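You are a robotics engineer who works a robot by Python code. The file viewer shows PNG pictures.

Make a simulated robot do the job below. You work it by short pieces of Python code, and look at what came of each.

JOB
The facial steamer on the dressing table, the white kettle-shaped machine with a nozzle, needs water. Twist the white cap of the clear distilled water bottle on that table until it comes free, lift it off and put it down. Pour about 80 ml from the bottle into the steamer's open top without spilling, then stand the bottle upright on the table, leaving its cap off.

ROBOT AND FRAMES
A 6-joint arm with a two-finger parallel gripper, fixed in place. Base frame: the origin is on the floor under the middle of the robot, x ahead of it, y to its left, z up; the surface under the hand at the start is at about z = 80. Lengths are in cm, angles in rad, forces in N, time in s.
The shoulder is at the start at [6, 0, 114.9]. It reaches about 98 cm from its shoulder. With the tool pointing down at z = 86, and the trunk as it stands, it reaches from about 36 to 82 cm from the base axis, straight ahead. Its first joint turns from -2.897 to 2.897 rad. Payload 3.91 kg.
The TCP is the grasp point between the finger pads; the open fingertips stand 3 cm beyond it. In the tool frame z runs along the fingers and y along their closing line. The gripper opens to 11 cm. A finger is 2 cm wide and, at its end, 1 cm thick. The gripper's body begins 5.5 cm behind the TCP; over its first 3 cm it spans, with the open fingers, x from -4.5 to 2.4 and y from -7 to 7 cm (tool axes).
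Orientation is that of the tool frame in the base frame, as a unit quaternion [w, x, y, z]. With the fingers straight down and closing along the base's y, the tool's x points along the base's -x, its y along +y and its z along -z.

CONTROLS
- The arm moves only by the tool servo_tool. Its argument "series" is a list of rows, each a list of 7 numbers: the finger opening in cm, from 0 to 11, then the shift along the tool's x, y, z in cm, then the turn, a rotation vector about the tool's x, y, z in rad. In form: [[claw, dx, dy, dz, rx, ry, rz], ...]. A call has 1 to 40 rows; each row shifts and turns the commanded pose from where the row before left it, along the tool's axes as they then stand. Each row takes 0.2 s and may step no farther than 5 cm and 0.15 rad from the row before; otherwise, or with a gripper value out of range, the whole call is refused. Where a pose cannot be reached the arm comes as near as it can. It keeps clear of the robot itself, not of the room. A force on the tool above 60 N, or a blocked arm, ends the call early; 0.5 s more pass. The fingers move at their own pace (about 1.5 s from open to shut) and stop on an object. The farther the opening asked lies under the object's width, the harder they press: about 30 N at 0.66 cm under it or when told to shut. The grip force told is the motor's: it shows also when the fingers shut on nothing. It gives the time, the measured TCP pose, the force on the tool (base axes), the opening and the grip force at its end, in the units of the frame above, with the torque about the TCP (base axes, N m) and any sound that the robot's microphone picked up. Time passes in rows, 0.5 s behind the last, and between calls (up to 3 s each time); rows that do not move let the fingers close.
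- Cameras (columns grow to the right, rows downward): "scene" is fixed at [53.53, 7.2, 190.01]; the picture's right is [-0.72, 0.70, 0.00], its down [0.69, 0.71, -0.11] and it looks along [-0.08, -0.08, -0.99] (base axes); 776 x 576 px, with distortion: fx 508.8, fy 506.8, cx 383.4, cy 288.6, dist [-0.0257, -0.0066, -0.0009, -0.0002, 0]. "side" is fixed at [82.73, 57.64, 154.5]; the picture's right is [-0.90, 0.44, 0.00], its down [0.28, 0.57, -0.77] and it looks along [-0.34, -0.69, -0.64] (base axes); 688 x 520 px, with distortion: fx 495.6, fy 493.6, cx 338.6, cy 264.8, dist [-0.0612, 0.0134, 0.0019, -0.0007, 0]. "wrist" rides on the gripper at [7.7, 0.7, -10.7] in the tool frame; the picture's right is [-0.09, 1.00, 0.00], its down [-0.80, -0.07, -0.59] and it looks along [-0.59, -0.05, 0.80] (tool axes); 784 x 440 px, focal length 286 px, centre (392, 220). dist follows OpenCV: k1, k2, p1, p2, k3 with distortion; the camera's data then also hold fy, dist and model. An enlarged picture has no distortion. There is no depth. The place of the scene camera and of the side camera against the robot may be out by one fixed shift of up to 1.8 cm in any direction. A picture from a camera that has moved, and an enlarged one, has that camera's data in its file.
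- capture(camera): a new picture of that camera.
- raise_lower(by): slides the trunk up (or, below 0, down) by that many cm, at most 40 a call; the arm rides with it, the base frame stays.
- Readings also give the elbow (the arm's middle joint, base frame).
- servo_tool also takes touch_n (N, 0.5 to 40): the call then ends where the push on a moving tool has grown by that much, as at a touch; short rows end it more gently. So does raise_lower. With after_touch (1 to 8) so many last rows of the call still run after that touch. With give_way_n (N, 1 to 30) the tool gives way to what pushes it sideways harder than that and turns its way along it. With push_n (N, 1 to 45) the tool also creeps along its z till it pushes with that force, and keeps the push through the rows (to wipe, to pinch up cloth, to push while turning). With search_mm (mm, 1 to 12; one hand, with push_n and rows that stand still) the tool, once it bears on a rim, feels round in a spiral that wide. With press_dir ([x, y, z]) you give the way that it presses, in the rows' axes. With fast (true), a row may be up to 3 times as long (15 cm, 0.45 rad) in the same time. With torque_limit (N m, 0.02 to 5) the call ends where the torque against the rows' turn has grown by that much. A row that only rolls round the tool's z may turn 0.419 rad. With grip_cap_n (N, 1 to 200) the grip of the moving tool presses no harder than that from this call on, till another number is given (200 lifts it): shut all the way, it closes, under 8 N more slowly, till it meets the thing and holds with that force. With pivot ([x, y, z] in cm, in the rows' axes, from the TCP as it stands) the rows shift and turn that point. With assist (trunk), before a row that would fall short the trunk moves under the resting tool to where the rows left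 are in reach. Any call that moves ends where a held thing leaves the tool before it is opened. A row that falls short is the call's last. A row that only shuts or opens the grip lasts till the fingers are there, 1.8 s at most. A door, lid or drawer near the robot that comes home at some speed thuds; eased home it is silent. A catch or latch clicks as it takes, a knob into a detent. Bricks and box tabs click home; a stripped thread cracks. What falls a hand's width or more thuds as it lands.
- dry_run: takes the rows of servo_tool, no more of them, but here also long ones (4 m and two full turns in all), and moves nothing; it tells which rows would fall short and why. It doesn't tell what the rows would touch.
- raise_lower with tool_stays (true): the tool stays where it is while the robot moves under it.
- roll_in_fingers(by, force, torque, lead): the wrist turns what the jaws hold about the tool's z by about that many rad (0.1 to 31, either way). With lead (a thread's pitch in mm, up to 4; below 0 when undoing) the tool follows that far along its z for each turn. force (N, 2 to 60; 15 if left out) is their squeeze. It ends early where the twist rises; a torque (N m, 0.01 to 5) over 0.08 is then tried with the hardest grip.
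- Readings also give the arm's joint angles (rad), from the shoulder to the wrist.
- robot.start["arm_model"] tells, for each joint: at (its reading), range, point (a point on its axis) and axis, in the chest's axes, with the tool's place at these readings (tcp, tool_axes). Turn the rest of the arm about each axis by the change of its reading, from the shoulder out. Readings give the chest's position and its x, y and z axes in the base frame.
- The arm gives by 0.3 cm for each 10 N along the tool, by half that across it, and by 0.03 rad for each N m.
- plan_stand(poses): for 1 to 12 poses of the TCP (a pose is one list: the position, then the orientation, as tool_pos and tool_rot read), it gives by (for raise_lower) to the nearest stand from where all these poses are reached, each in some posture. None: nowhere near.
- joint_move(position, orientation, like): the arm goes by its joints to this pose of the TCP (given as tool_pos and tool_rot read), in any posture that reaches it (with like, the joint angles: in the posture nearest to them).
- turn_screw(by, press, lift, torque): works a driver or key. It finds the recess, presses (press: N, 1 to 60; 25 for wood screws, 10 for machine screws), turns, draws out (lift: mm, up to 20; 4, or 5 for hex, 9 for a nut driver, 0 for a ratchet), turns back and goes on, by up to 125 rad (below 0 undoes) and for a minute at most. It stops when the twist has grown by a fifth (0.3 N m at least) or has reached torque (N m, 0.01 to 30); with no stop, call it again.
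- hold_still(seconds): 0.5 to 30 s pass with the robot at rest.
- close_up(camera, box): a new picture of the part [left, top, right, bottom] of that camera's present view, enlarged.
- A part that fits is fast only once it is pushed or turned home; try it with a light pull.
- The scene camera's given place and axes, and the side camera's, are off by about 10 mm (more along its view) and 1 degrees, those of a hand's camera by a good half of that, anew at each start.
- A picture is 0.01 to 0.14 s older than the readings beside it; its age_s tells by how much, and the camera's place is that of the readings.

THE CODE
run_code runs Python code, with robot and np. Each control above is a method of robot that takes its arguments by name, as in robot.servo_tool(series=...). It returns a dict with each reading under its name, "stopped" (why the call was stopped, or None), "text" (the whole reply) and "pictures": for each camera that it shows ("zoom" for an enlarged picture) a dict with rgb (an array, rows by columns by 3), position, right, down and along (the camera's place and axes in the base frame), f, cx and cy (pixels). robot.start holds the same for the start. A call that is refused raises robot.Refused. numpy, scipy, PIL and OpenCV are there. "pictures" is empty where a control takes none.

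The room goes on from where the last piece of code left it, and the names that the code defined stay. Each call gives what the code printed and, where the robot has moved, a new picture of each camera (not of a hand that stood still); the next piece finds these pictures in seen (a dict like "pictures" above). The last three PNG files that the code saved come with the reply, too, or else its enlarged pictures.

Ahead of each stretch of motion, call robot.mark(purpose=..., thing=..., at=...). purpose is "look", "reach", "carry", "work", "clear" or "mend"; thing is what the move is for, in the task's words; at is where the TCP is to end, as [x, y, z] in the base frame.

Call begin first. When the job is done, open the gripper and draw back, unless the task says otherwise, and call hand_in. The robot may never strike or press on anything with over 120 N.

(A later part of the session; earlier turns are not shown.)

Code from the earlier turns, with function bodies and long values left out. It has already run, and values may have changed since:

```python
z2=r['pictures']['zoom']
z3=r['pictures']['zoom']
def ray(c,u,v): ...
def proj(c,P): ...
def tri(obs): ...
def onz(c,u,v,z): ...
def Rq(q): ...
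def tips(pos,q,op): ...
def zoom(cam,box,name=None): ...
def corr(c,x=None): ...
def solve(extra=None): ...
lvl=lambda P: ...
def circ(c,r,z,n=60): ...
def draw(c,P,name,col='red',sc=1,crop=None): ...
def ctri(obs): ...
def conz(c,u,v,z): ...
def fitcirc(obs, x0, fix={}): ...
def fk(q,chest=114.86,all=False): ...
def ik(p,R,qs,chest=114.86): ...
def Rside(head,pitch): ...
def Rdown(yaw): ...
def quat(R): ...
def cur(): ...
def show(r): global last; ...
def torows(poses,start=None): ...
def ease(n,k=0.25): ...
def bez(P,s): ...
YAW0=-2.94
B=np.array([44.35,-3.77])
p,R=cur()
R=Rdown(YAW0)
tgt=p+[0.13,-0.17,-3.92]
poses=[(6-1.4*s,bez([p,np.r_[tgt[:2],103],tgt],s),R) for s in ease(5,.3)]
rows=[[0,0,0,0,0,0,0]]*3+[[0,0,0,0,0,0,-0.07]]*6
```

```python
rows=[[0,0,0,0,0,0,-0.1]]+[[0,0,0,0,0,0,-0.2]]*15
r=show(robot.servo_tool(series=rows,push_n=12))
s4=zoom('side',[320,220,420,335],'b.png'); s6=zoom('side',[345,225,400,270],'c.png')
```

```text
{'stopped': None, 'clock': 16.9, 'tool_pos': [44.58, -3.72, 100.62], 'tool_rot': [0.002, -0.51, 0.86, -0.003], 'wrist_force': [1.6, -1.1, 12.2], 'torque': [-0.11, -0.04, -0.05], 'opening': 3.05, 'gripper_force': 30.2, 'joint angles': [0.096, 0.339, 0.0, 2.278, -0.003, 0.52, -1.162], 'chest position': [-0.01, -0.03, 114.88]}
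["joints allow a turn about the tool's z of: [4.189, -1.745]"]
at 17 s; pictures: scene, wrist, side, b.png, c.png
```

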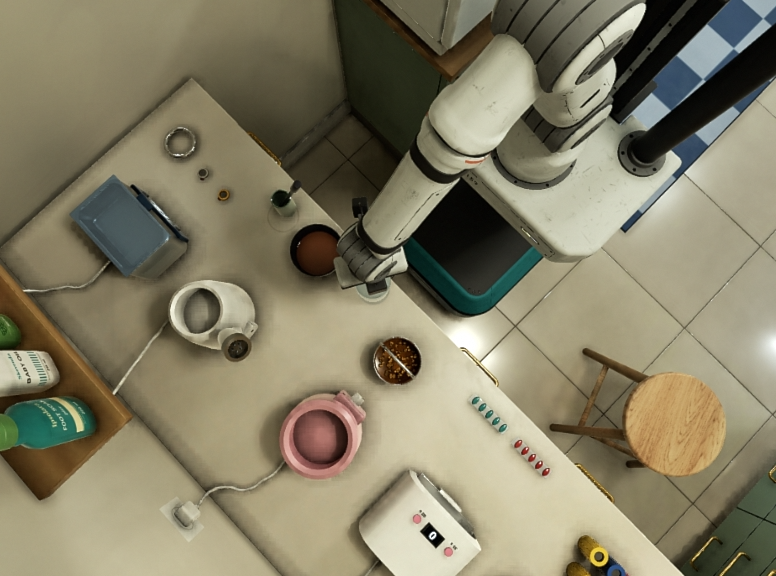

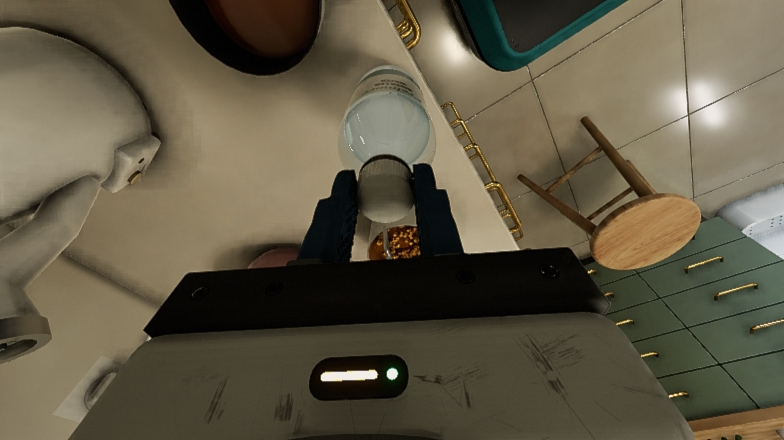

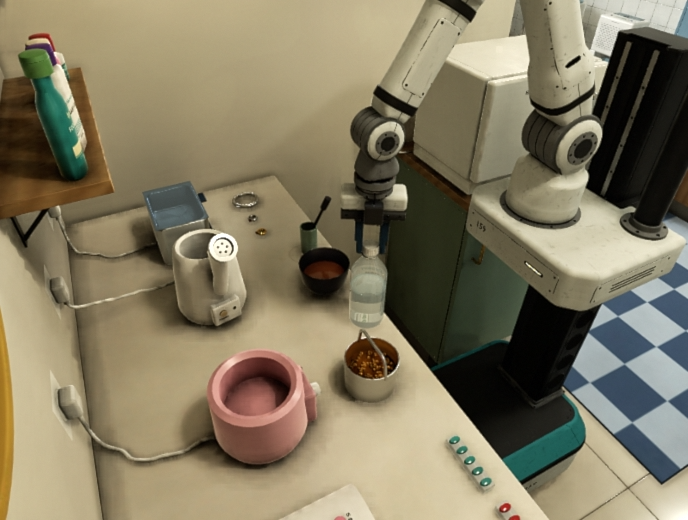

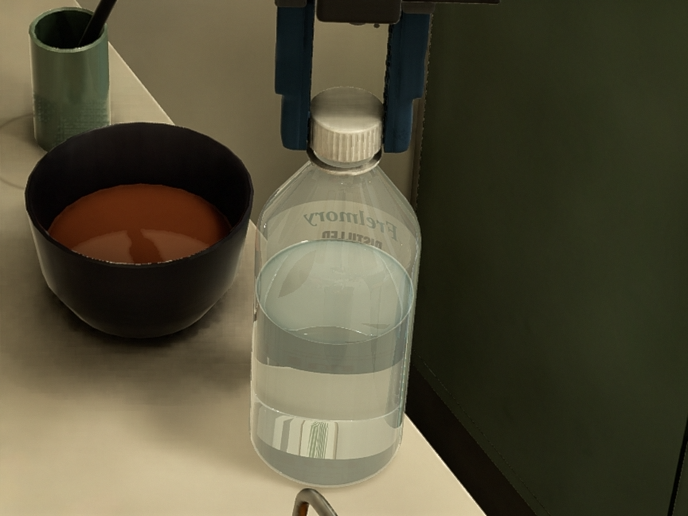

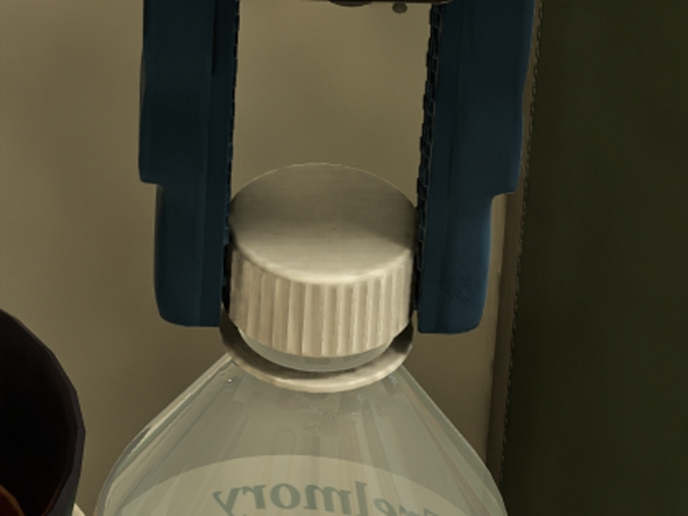

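```python
rows=[[0,0,0,0,0,0,-0.2]]*8+[[0,0,0,0,0,0,-0.13]]
r=show(robot.servo_tool(series=rows,push_n=6))
s4=zoom('side',[320,220,420,335],'b.png'); s7=zoom('side',[345,225,400,270],'c.png')
```

```text
{'stopped': None, 'clock': 19.1, 'tool_pos': [44.46, -3.6, 100.94], 'tool_rot': [-0.001, 0.986, -0.169, -0.003], 'wrist_force': [-1.2, 1.0, 7.7], 'torque': [-0.02, 0.1, -0.04], 'opening': 3.05, 'gripper_force': 30.0, 'joint angles': [0.094, 0.339, 0.0, 2.276, 0.003, 0.532, -2.902], 'chest position': [-0.02, -0.02, 114.88]}
["joints allow a turn about the tool's z of: [5.934, 0.0]"]
at 19 s; pictures: scene, wrist, side, b.png, c.png
```

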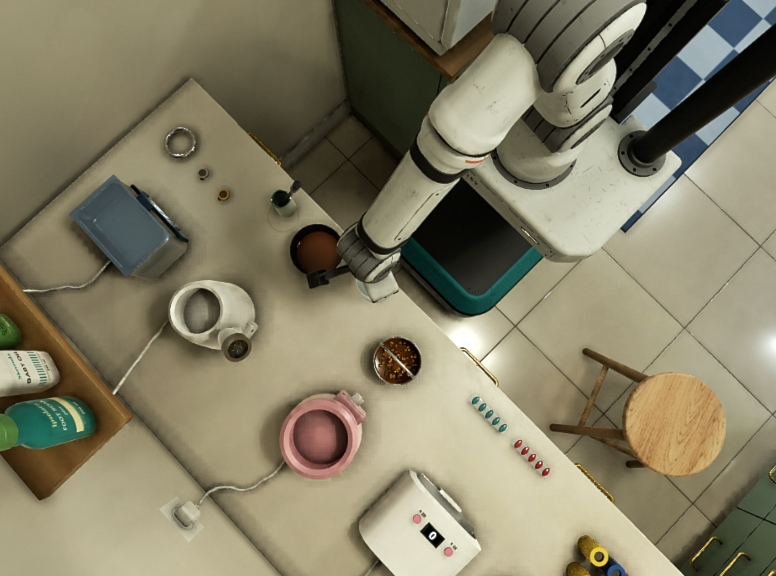

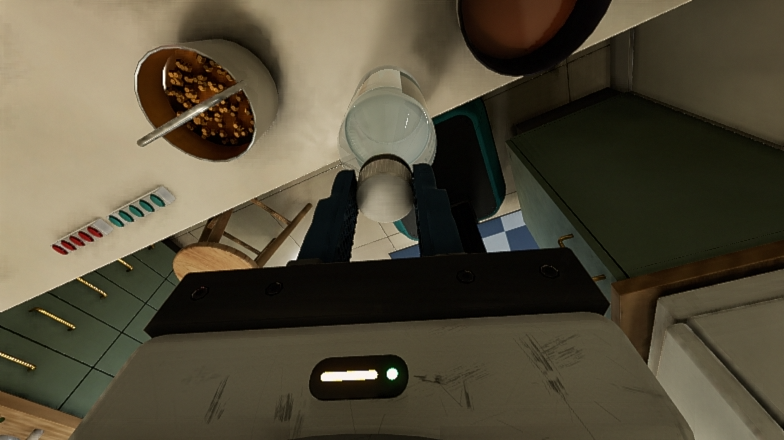

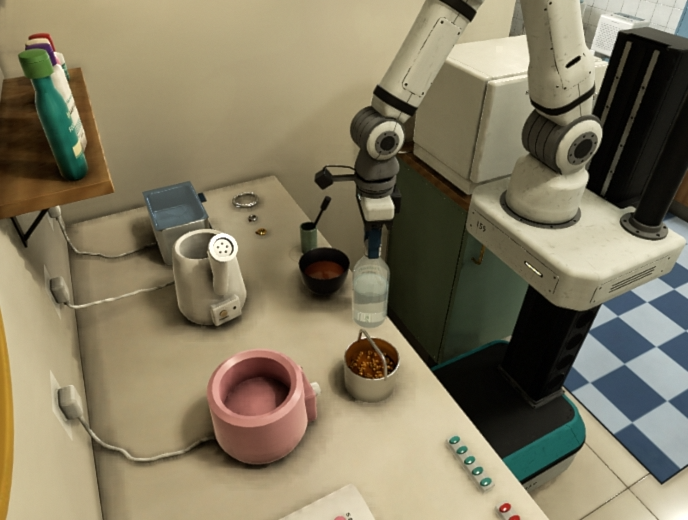

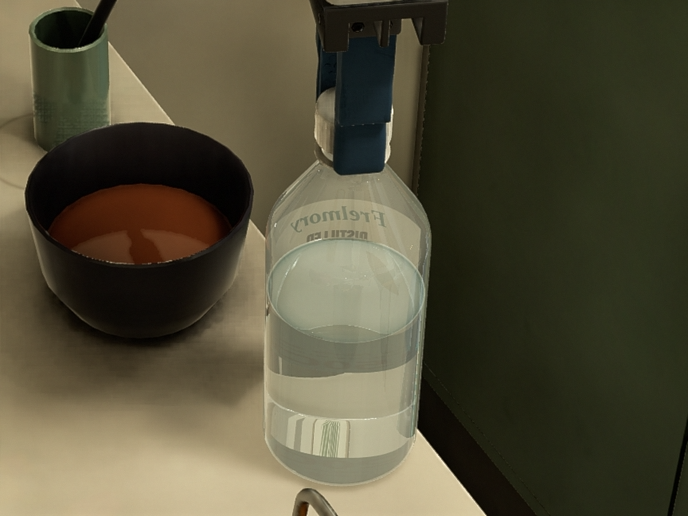

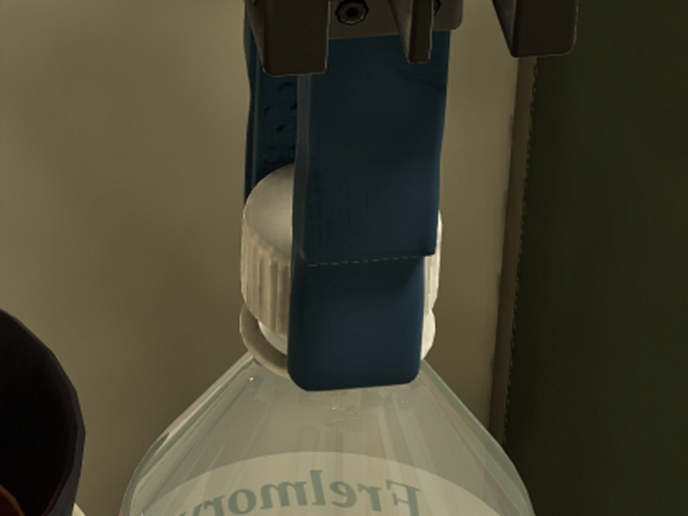

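```python
rows=[[0,0,0,-0.2,0,0,0]]*3+[[0,0,0,0,0,0,0]]*3
r=show(robot.servo_tool(series=rows))
s4=zoom('side',[320,220,420,335],'b.png'); s8=zoom('side',[345,225,400,270],'c.png')
```

```text
{'stopped': None, 'clock': 20.4, 'tool_pos': [44.48, -3.65, 101.04], 'tool_rot': [-0.001, 0.986, -0.169, -0.002], 'wrist_force': [0.3, -0.6, -3.4], 'torque': [-0.02, 0.0, 0.01], 'opening': 3.05, 'gripper_force': 29.7, 'joint angles': [0.096, 0.332, 0.0, 2.276, 0.003, 0.538, -2.902], 'chest position': [-0.02, -0.07, 114.88]}
['mean force: [-0.22, 0.0, -3.79]', "joints allow a turn about the tool's z of: [5.934, 0.0]"]
at 20 s; pictures: scene, wrist, side, b.png, c.png
```

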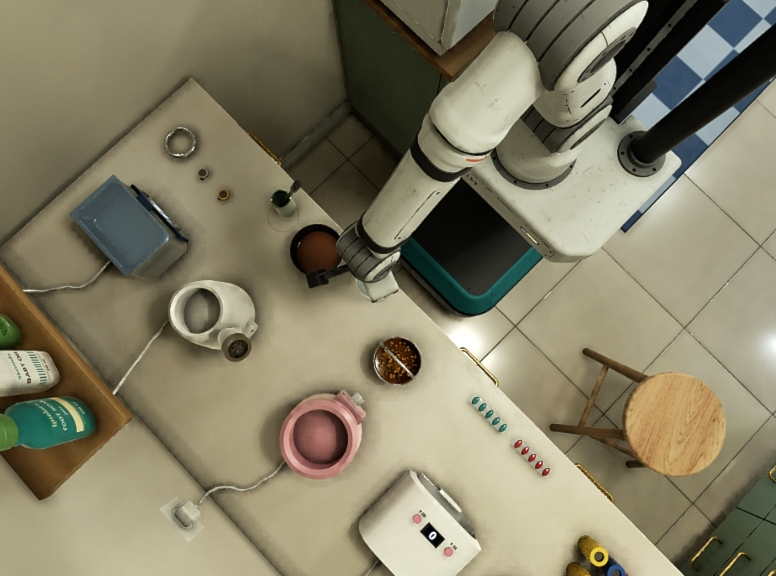

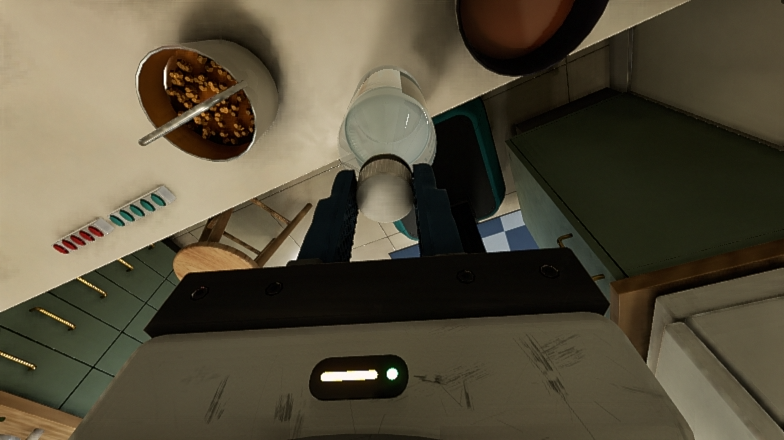

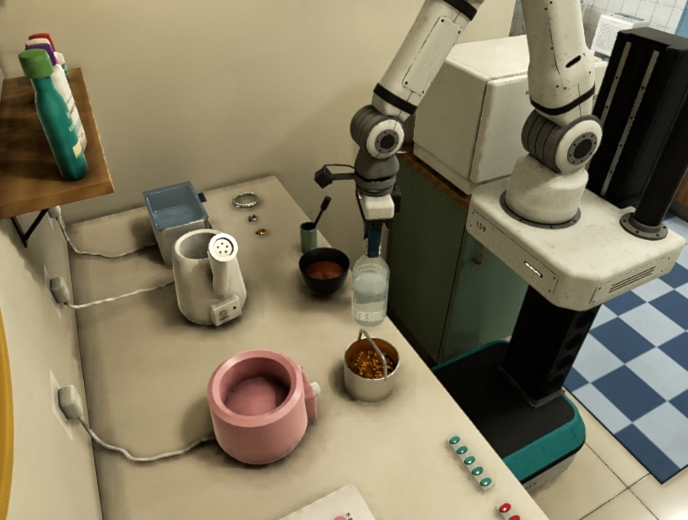

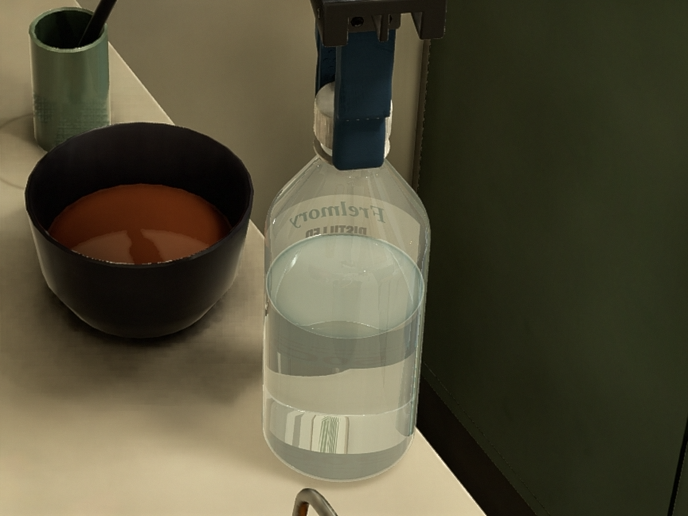

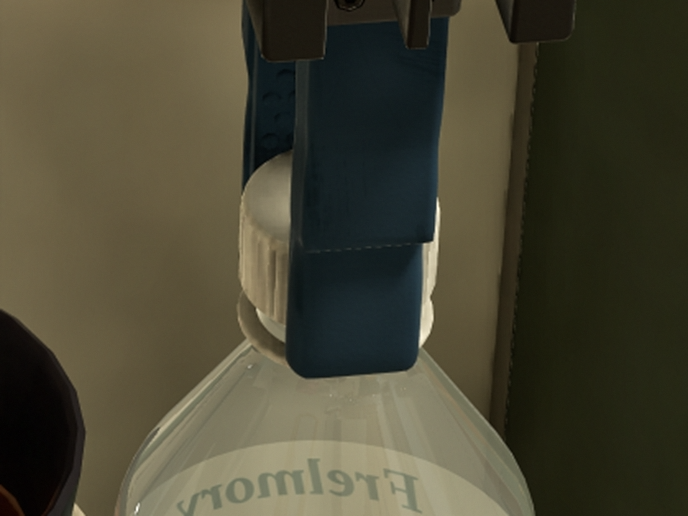

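```python
rows=[[0,0,0,0.22,0,0,0]]*2+[[0,0,0,0,0,0,0]]+[[4.8,0,0,0,0,0,0]]+[[4.8,0,0,0,0,0,a] for a in [0.2]+[0.41]*13+[0.2]]+[[4.8,0,0,0,0,0,0]]+[[0,0,0,0,0,0,0]]*2
r=show(robot.servo_tool(series=rows))
s8=zoom('side',[345,225,400,270],'a.png')
if r['stopped'] is None and 2.9<r['opening']<3.2:
    rows=[[0,0,0,0,0,0,-0.12]]+[[0,0,0,0,0,0,-0.245]]*16
    r=show(robot.servo_tool(series=rows,push_n=7))
s4=zoom('side',[320,220,420,335],'b.png'); s9=zoom('side',[345,225,400,270],'c.png')
```

```text
{'stopped': None, 'clock': 26.3, 'tool_pos': [44.39, -3.69, 100.58], 'tool_rot': [-0.001, 0.994, 0.106, -0.002], 'wrist_force': [-0.5, 0.4, -0.6], 'torque': [0.04, 0.09, 0.04], 'opening': 3.03, 'gripper_force': 29.9, 'joint angles': [0.096, 0.34, 0.0, 2.278, 0.002, 0.529, 2.833], 'chest position': [-0.04, -0.06, 114.88]}
['mean force: [-0.25, 0.22, 0.47]', "joints allow a turn about the tool's z of: [0.175, -5.76]"]
{'stopped': None, 'clock': 30.2, 'tool_pos': [44.38, -3.66, 100.75], 'tool_rot': [-0.002, -0.527, 0.85, 0.003], 'wrist_force': [-1.9, -0.2, 5.7], 'torque': [0.05, 0.11, -0.01], 'opening': 3.03, 'gripper_force': 30.1, 'joint angles': [0.098, 0.34, 0.0, 2.276, 0.005, 0.531, -1.213], 'chest position': [-0.03, -0.09, 114.85]}
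["joints allow a turn about the tool's z of: [4.189, -1.745]"]
at 30 s; pictures: scene, wrist, side, a.png, b.png, c.png
```

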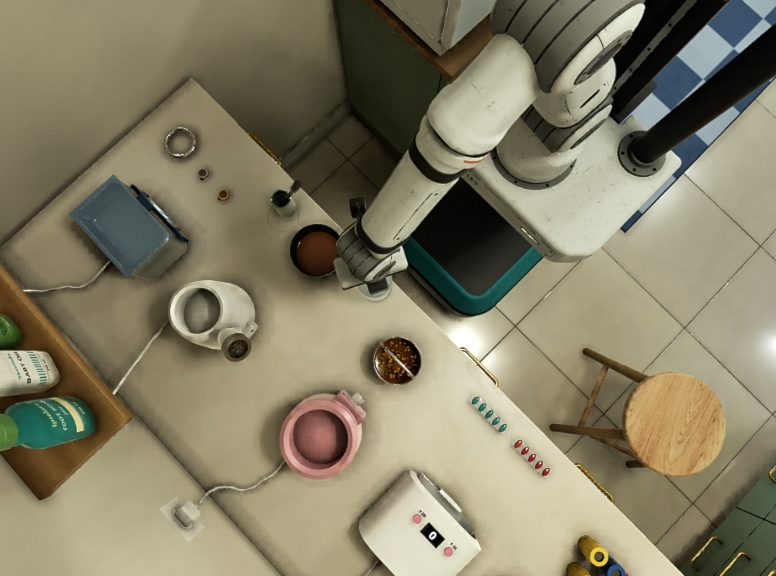

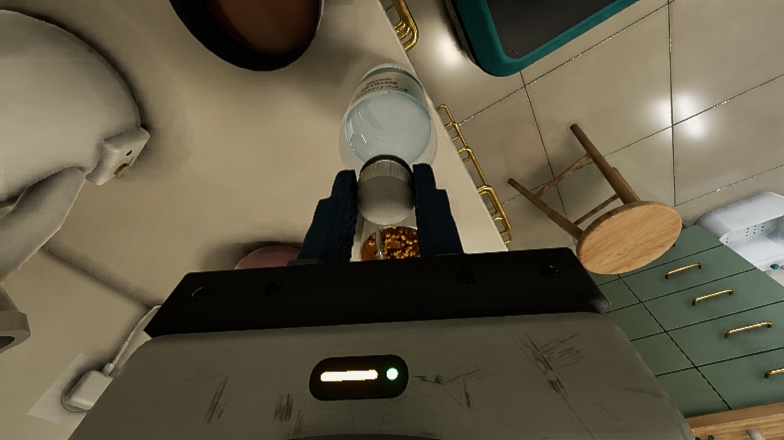

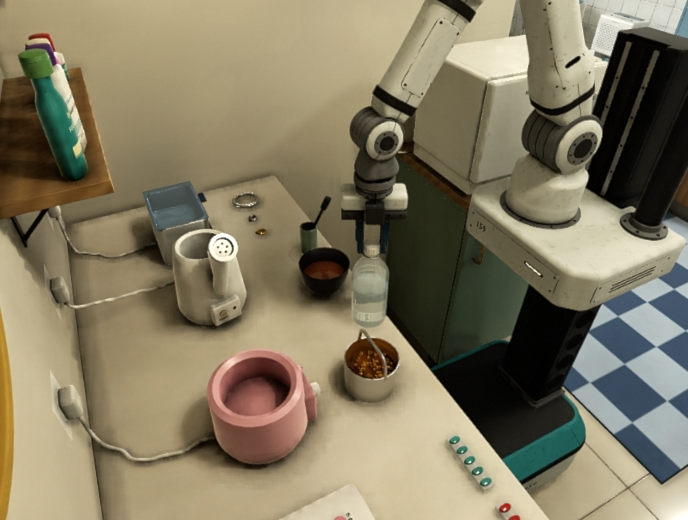

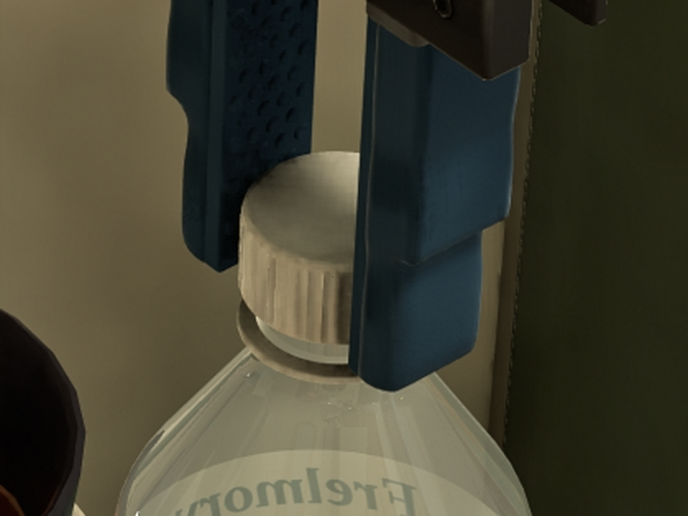

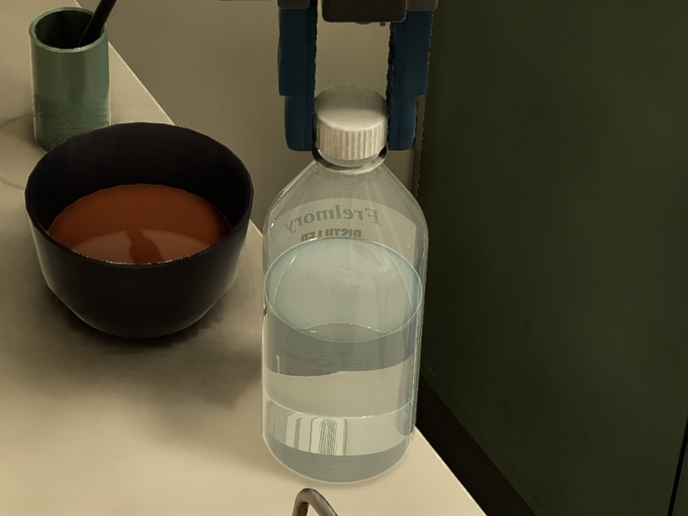

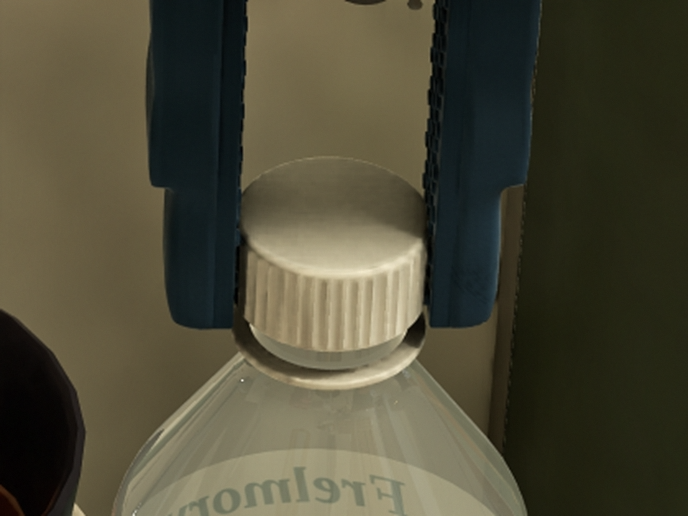

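```python
CAPSPOT=np.array([57.5,-3.0])
robot.mark(purpose='carry',thing='white cap of the distilled water bottle',at=[57.5,-3.0,83.2])
rows=[[0,0,0,-0.2,0,0,0]]*3+[[0,0,0,0,0,0,0]]*3
r=show(robot.servo_tool(series=rows))
if r['mean force'][2]>-1.0:
    r=show(robot.servo_tool(series=[[0,0,0,-a,0,0,0] for a in(.4,.6,.8,.8)]))
s4=zoom('side',[320,220,420,335],'b.png'); s10=zoom('side',[345,220,400,265],'c.png')
```

```text
{'stopped': None, 'clock': 31.5, 'tool_pos': [44.47, -3.68, 101.02], 'tool_rot': [-0.001, -0.527, 0.85, 0.002], 'wrist_force': [-0.4, -0.2, 0.8], 'torque': [-0.03, 0.01, -0.02], 'opening': 3.03, 'gripper_force': 30.5, 'joint angles': [0.096, 0.332, 0.0, 2.274, 0.002, 0.539, -1.208], 'chest position': [0.0, -0.09, 114.85]}
['mean force: [-0.25, -0.01, -0.38]', "joints allow a turn about the tool's z of: [4.189, -1.745]"]
{'stopped': None, 'clock': 32.7, 'tool_pos': [44.4, -3.79, 103.85], 'tool_rot': [-0.001, -0.527, 0.85, 0.002], 'wrist_force': [-0.3, -0.1, -0.5], 'torque': [0.01, 0.02, 0.0], 'opening': 3.03, 'gripper_force': 30.2, 'joint angles': [0.098, 0.271, 0.0, 2.26, 0.002, 0.614, -1.21], 'chest position': [0.0, -0.09, 114.85]}
["joints allow a turn about the tool's z of: [4.189, -1.745]"]
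at 33 s; pictures: scene, wrist, side, b.png, c.png
```

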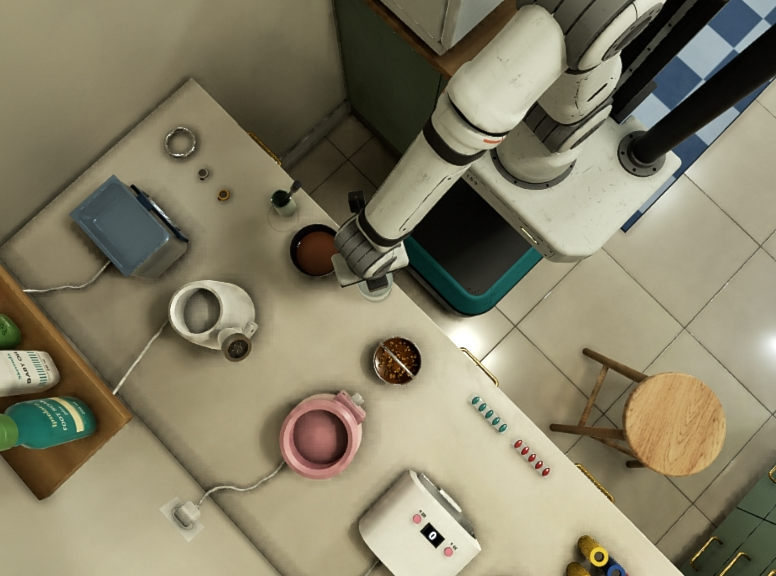

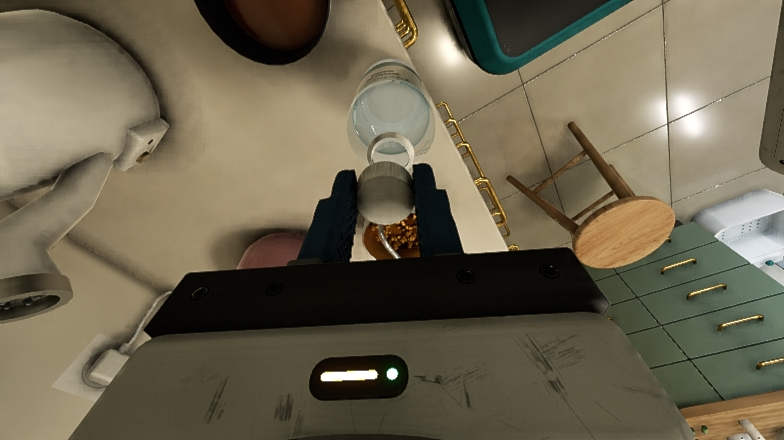

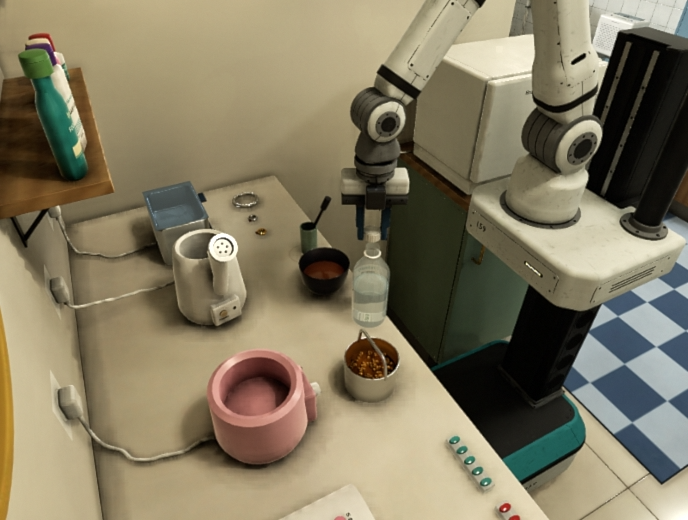

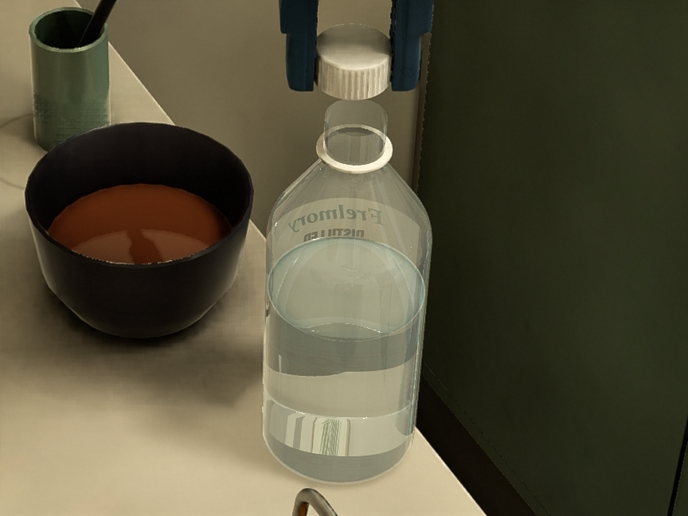

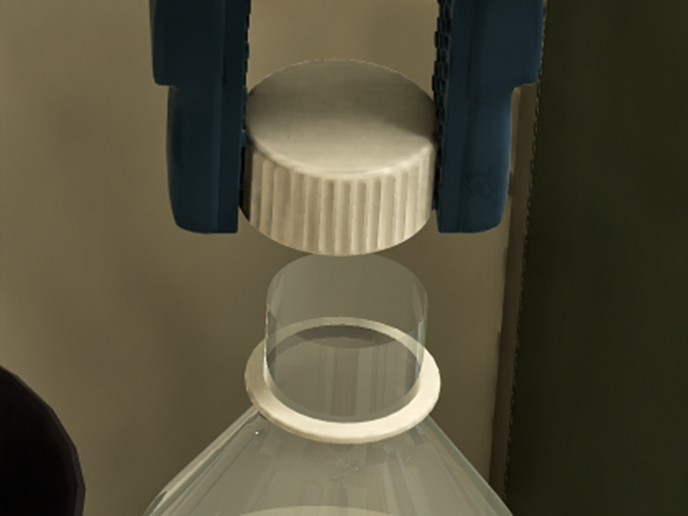

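```python
CAPSPOT=np.array([58.0,-3.0])
robot.mark(purpose='carry',thing='white cap of the distilled water bottle',at=[58.0,-3.0,83.1])
p,R=cur(); YC=1.11
ctrl=[p,[54,-3.3,106],np.r_[CAPSPOT+[.5,0],103],np.r_[CAPSPOT,94],np.r_[CAPSPOT,84.0]]
poses=[(0,bez(ctrl,s),Rdown(YC)) for s in ease(15,.3)]
rows=torows(poses); print(np.array([a[1] for a in poses])); d=robot.dry_run(series=rows)['text']; print(d)
if 'every row' in d:
    r=show(robot.servo_tool(series=rows))
    if r['stopped'] is None:
        r=show(robot.servo_tool(series=[[0,0,0,0.15,0,0,0]]*11,touch_n=2.5))
s4=zoom('side',[270,280,370,360],'b.png')
```

```text
[[ 45.238  -3.747 104.026]
 [ 46.709  -3.671 104.27 ]
 [ 48.673  -3.566 104.436]
 [ 50.928  -3.443 104.307]
 [ 52.954  -3.329 103.729]
 [ 54.581  -3.233 102.704]
 [ 55.838  -3.156 101.248]
 [ 56.758  -3.097  99.384]
 [ 57.384  -3.054  97.144]
 [ 57.763  -3.026  94.563]
 [ 57.95   -3.009  91.69 ]
 [ 58.006  -3.002  88.806]
 [ 58.007  -3.     86.504]
 [ 58.001  -3.     84.885]
 [ 58.     -3.     84.   ]]
every row is in reach
{'stopped': None, 'clock': 36.2, 'tool_pos': [58.14, -2.9, 83.71], 'tool_rot': [0.0, -0.527, 0.85, -0.002], 'wrist_force': [0.1, 0.4, -0.2], 'torque': [0.01, -0.02, 0.02], 'opening': 3.03, 'gripper_force': 29.9, 'joint angles': [0.054, 0.904, 0.0, 1.822, -0.012, 0.412, -1.154], 'chest position': [0.01, -0.09, 114.85]}
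["joints allow a turn about the tool's z of: [4.189, -1.745]"]
{'stopped': "stopped in row 8: the force on the tool changed by as much as was asked; the commanded pose now lies on the row's line, as far along as the tool got", 'clock': 38.2, 'tool_pos': [58.16, -2.99, 83.05], 'tool_rot': [0.0, -0.527, 0.85, -0.002], 'wrist_force': [-0.6, -0.5, 1.7], 'torque': [0.02, 0.03, 0.0], 'opening': 3.03, 'gripper_force': 29.9, 'joint angles': [0.054, 0.922, 0.0, 1.817, -0.012, 0.401, -1.154], 'chest position': [0.02, -0.09, 114.85]}
["joints allow a turn about the tool's z of: [4.189, -1.745]", "stopped in row 8: the force on the tool changed by as much as was asked; the commanded pose now lies on the row's line, as far along as the tool got"]
at 38 s; pictures: scene, wrist, side, b.png
```

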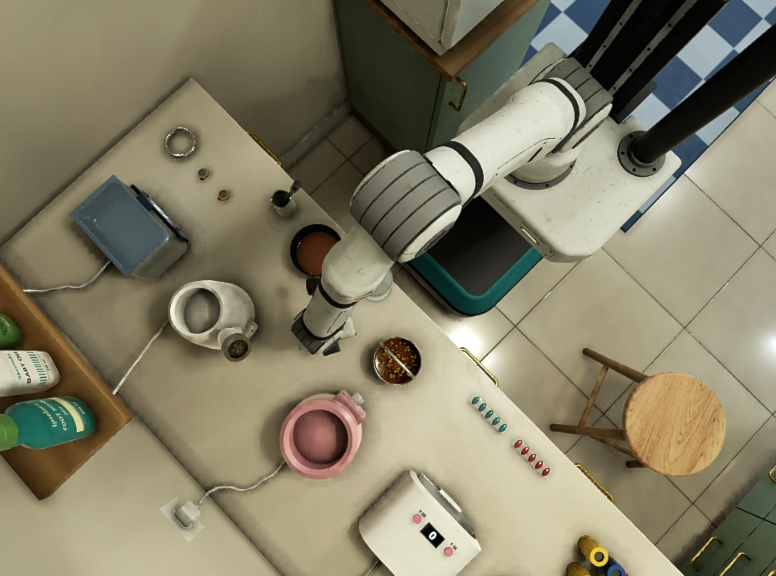

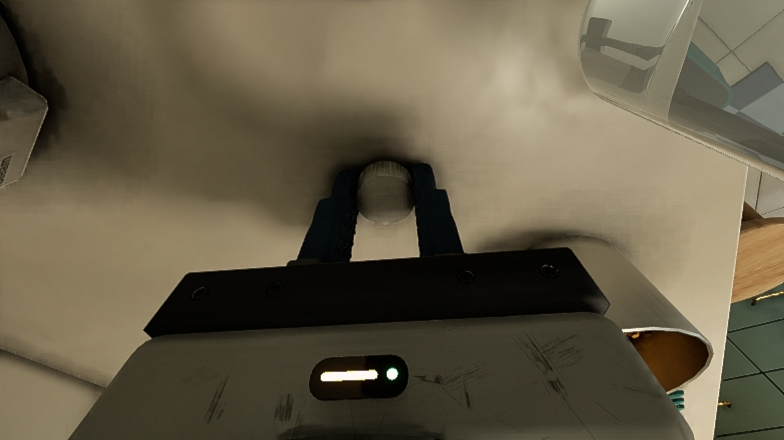

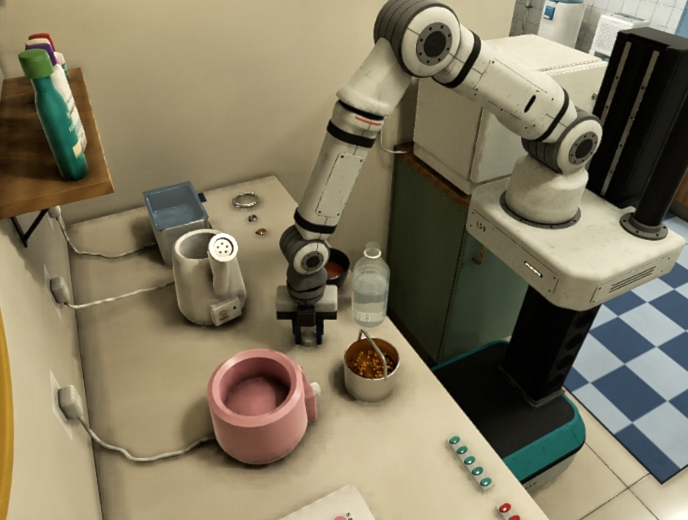

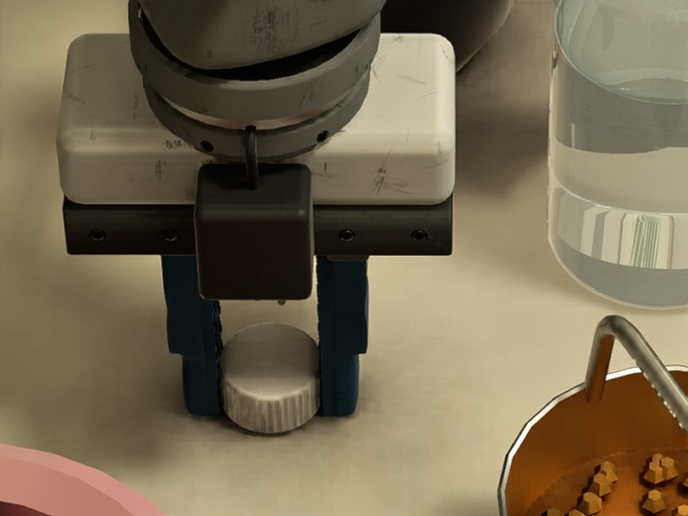

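```python
sb=zoom('side',[320,230,420,335]); sb2=zoom('side',[342,236,402,296])
print('ring',fitcirc([(s10,[(245,380),(440,382),(342,443),(342,317),(275,426),(412,426)])],[44.2,-3.6,97,1.6],{2:96.9}))
print('steamer inner',fitcirc([(z2,[(216,160),(250,113),(315,94),(370,101),(240,194),(290,204),(335,198)]),(z3,[(195,245),(230,160),(315,132),(385,163),(416,235),(385,315),(295,353),(220,318)])],[72,-21.5,96,4.2]))
B=np.array([44.25,-3.62])
prof=[(1.31,98.8),(1.6,96.9),(3.55,92.4),(3.38,89.25),(3.55,80.55)]
P=np.vstack([circ(B,r,z,40) for r,z in prof])
draw(sb,P,'a.png',sc=3,crop=[230,40,470,500]); draw(sb2,np.vstack([circ(B,r,z,60) for r,z in [(1.31,98.8),(1.31,96.9),(2.2,95.4),(3.1,93.9),(3.42,93.1),(3.55,92.4)]]),'b.png',sc=2)
```

```text
ring (array([44.1 , -3.75, 96.9 ,  1.62]), np.float64(0.031))
steamer inner (array([ 72.14, -21.57,  96.08,   4.28]), np.float64(0.091))
at 38 s; pictures: a.png, b.png
```

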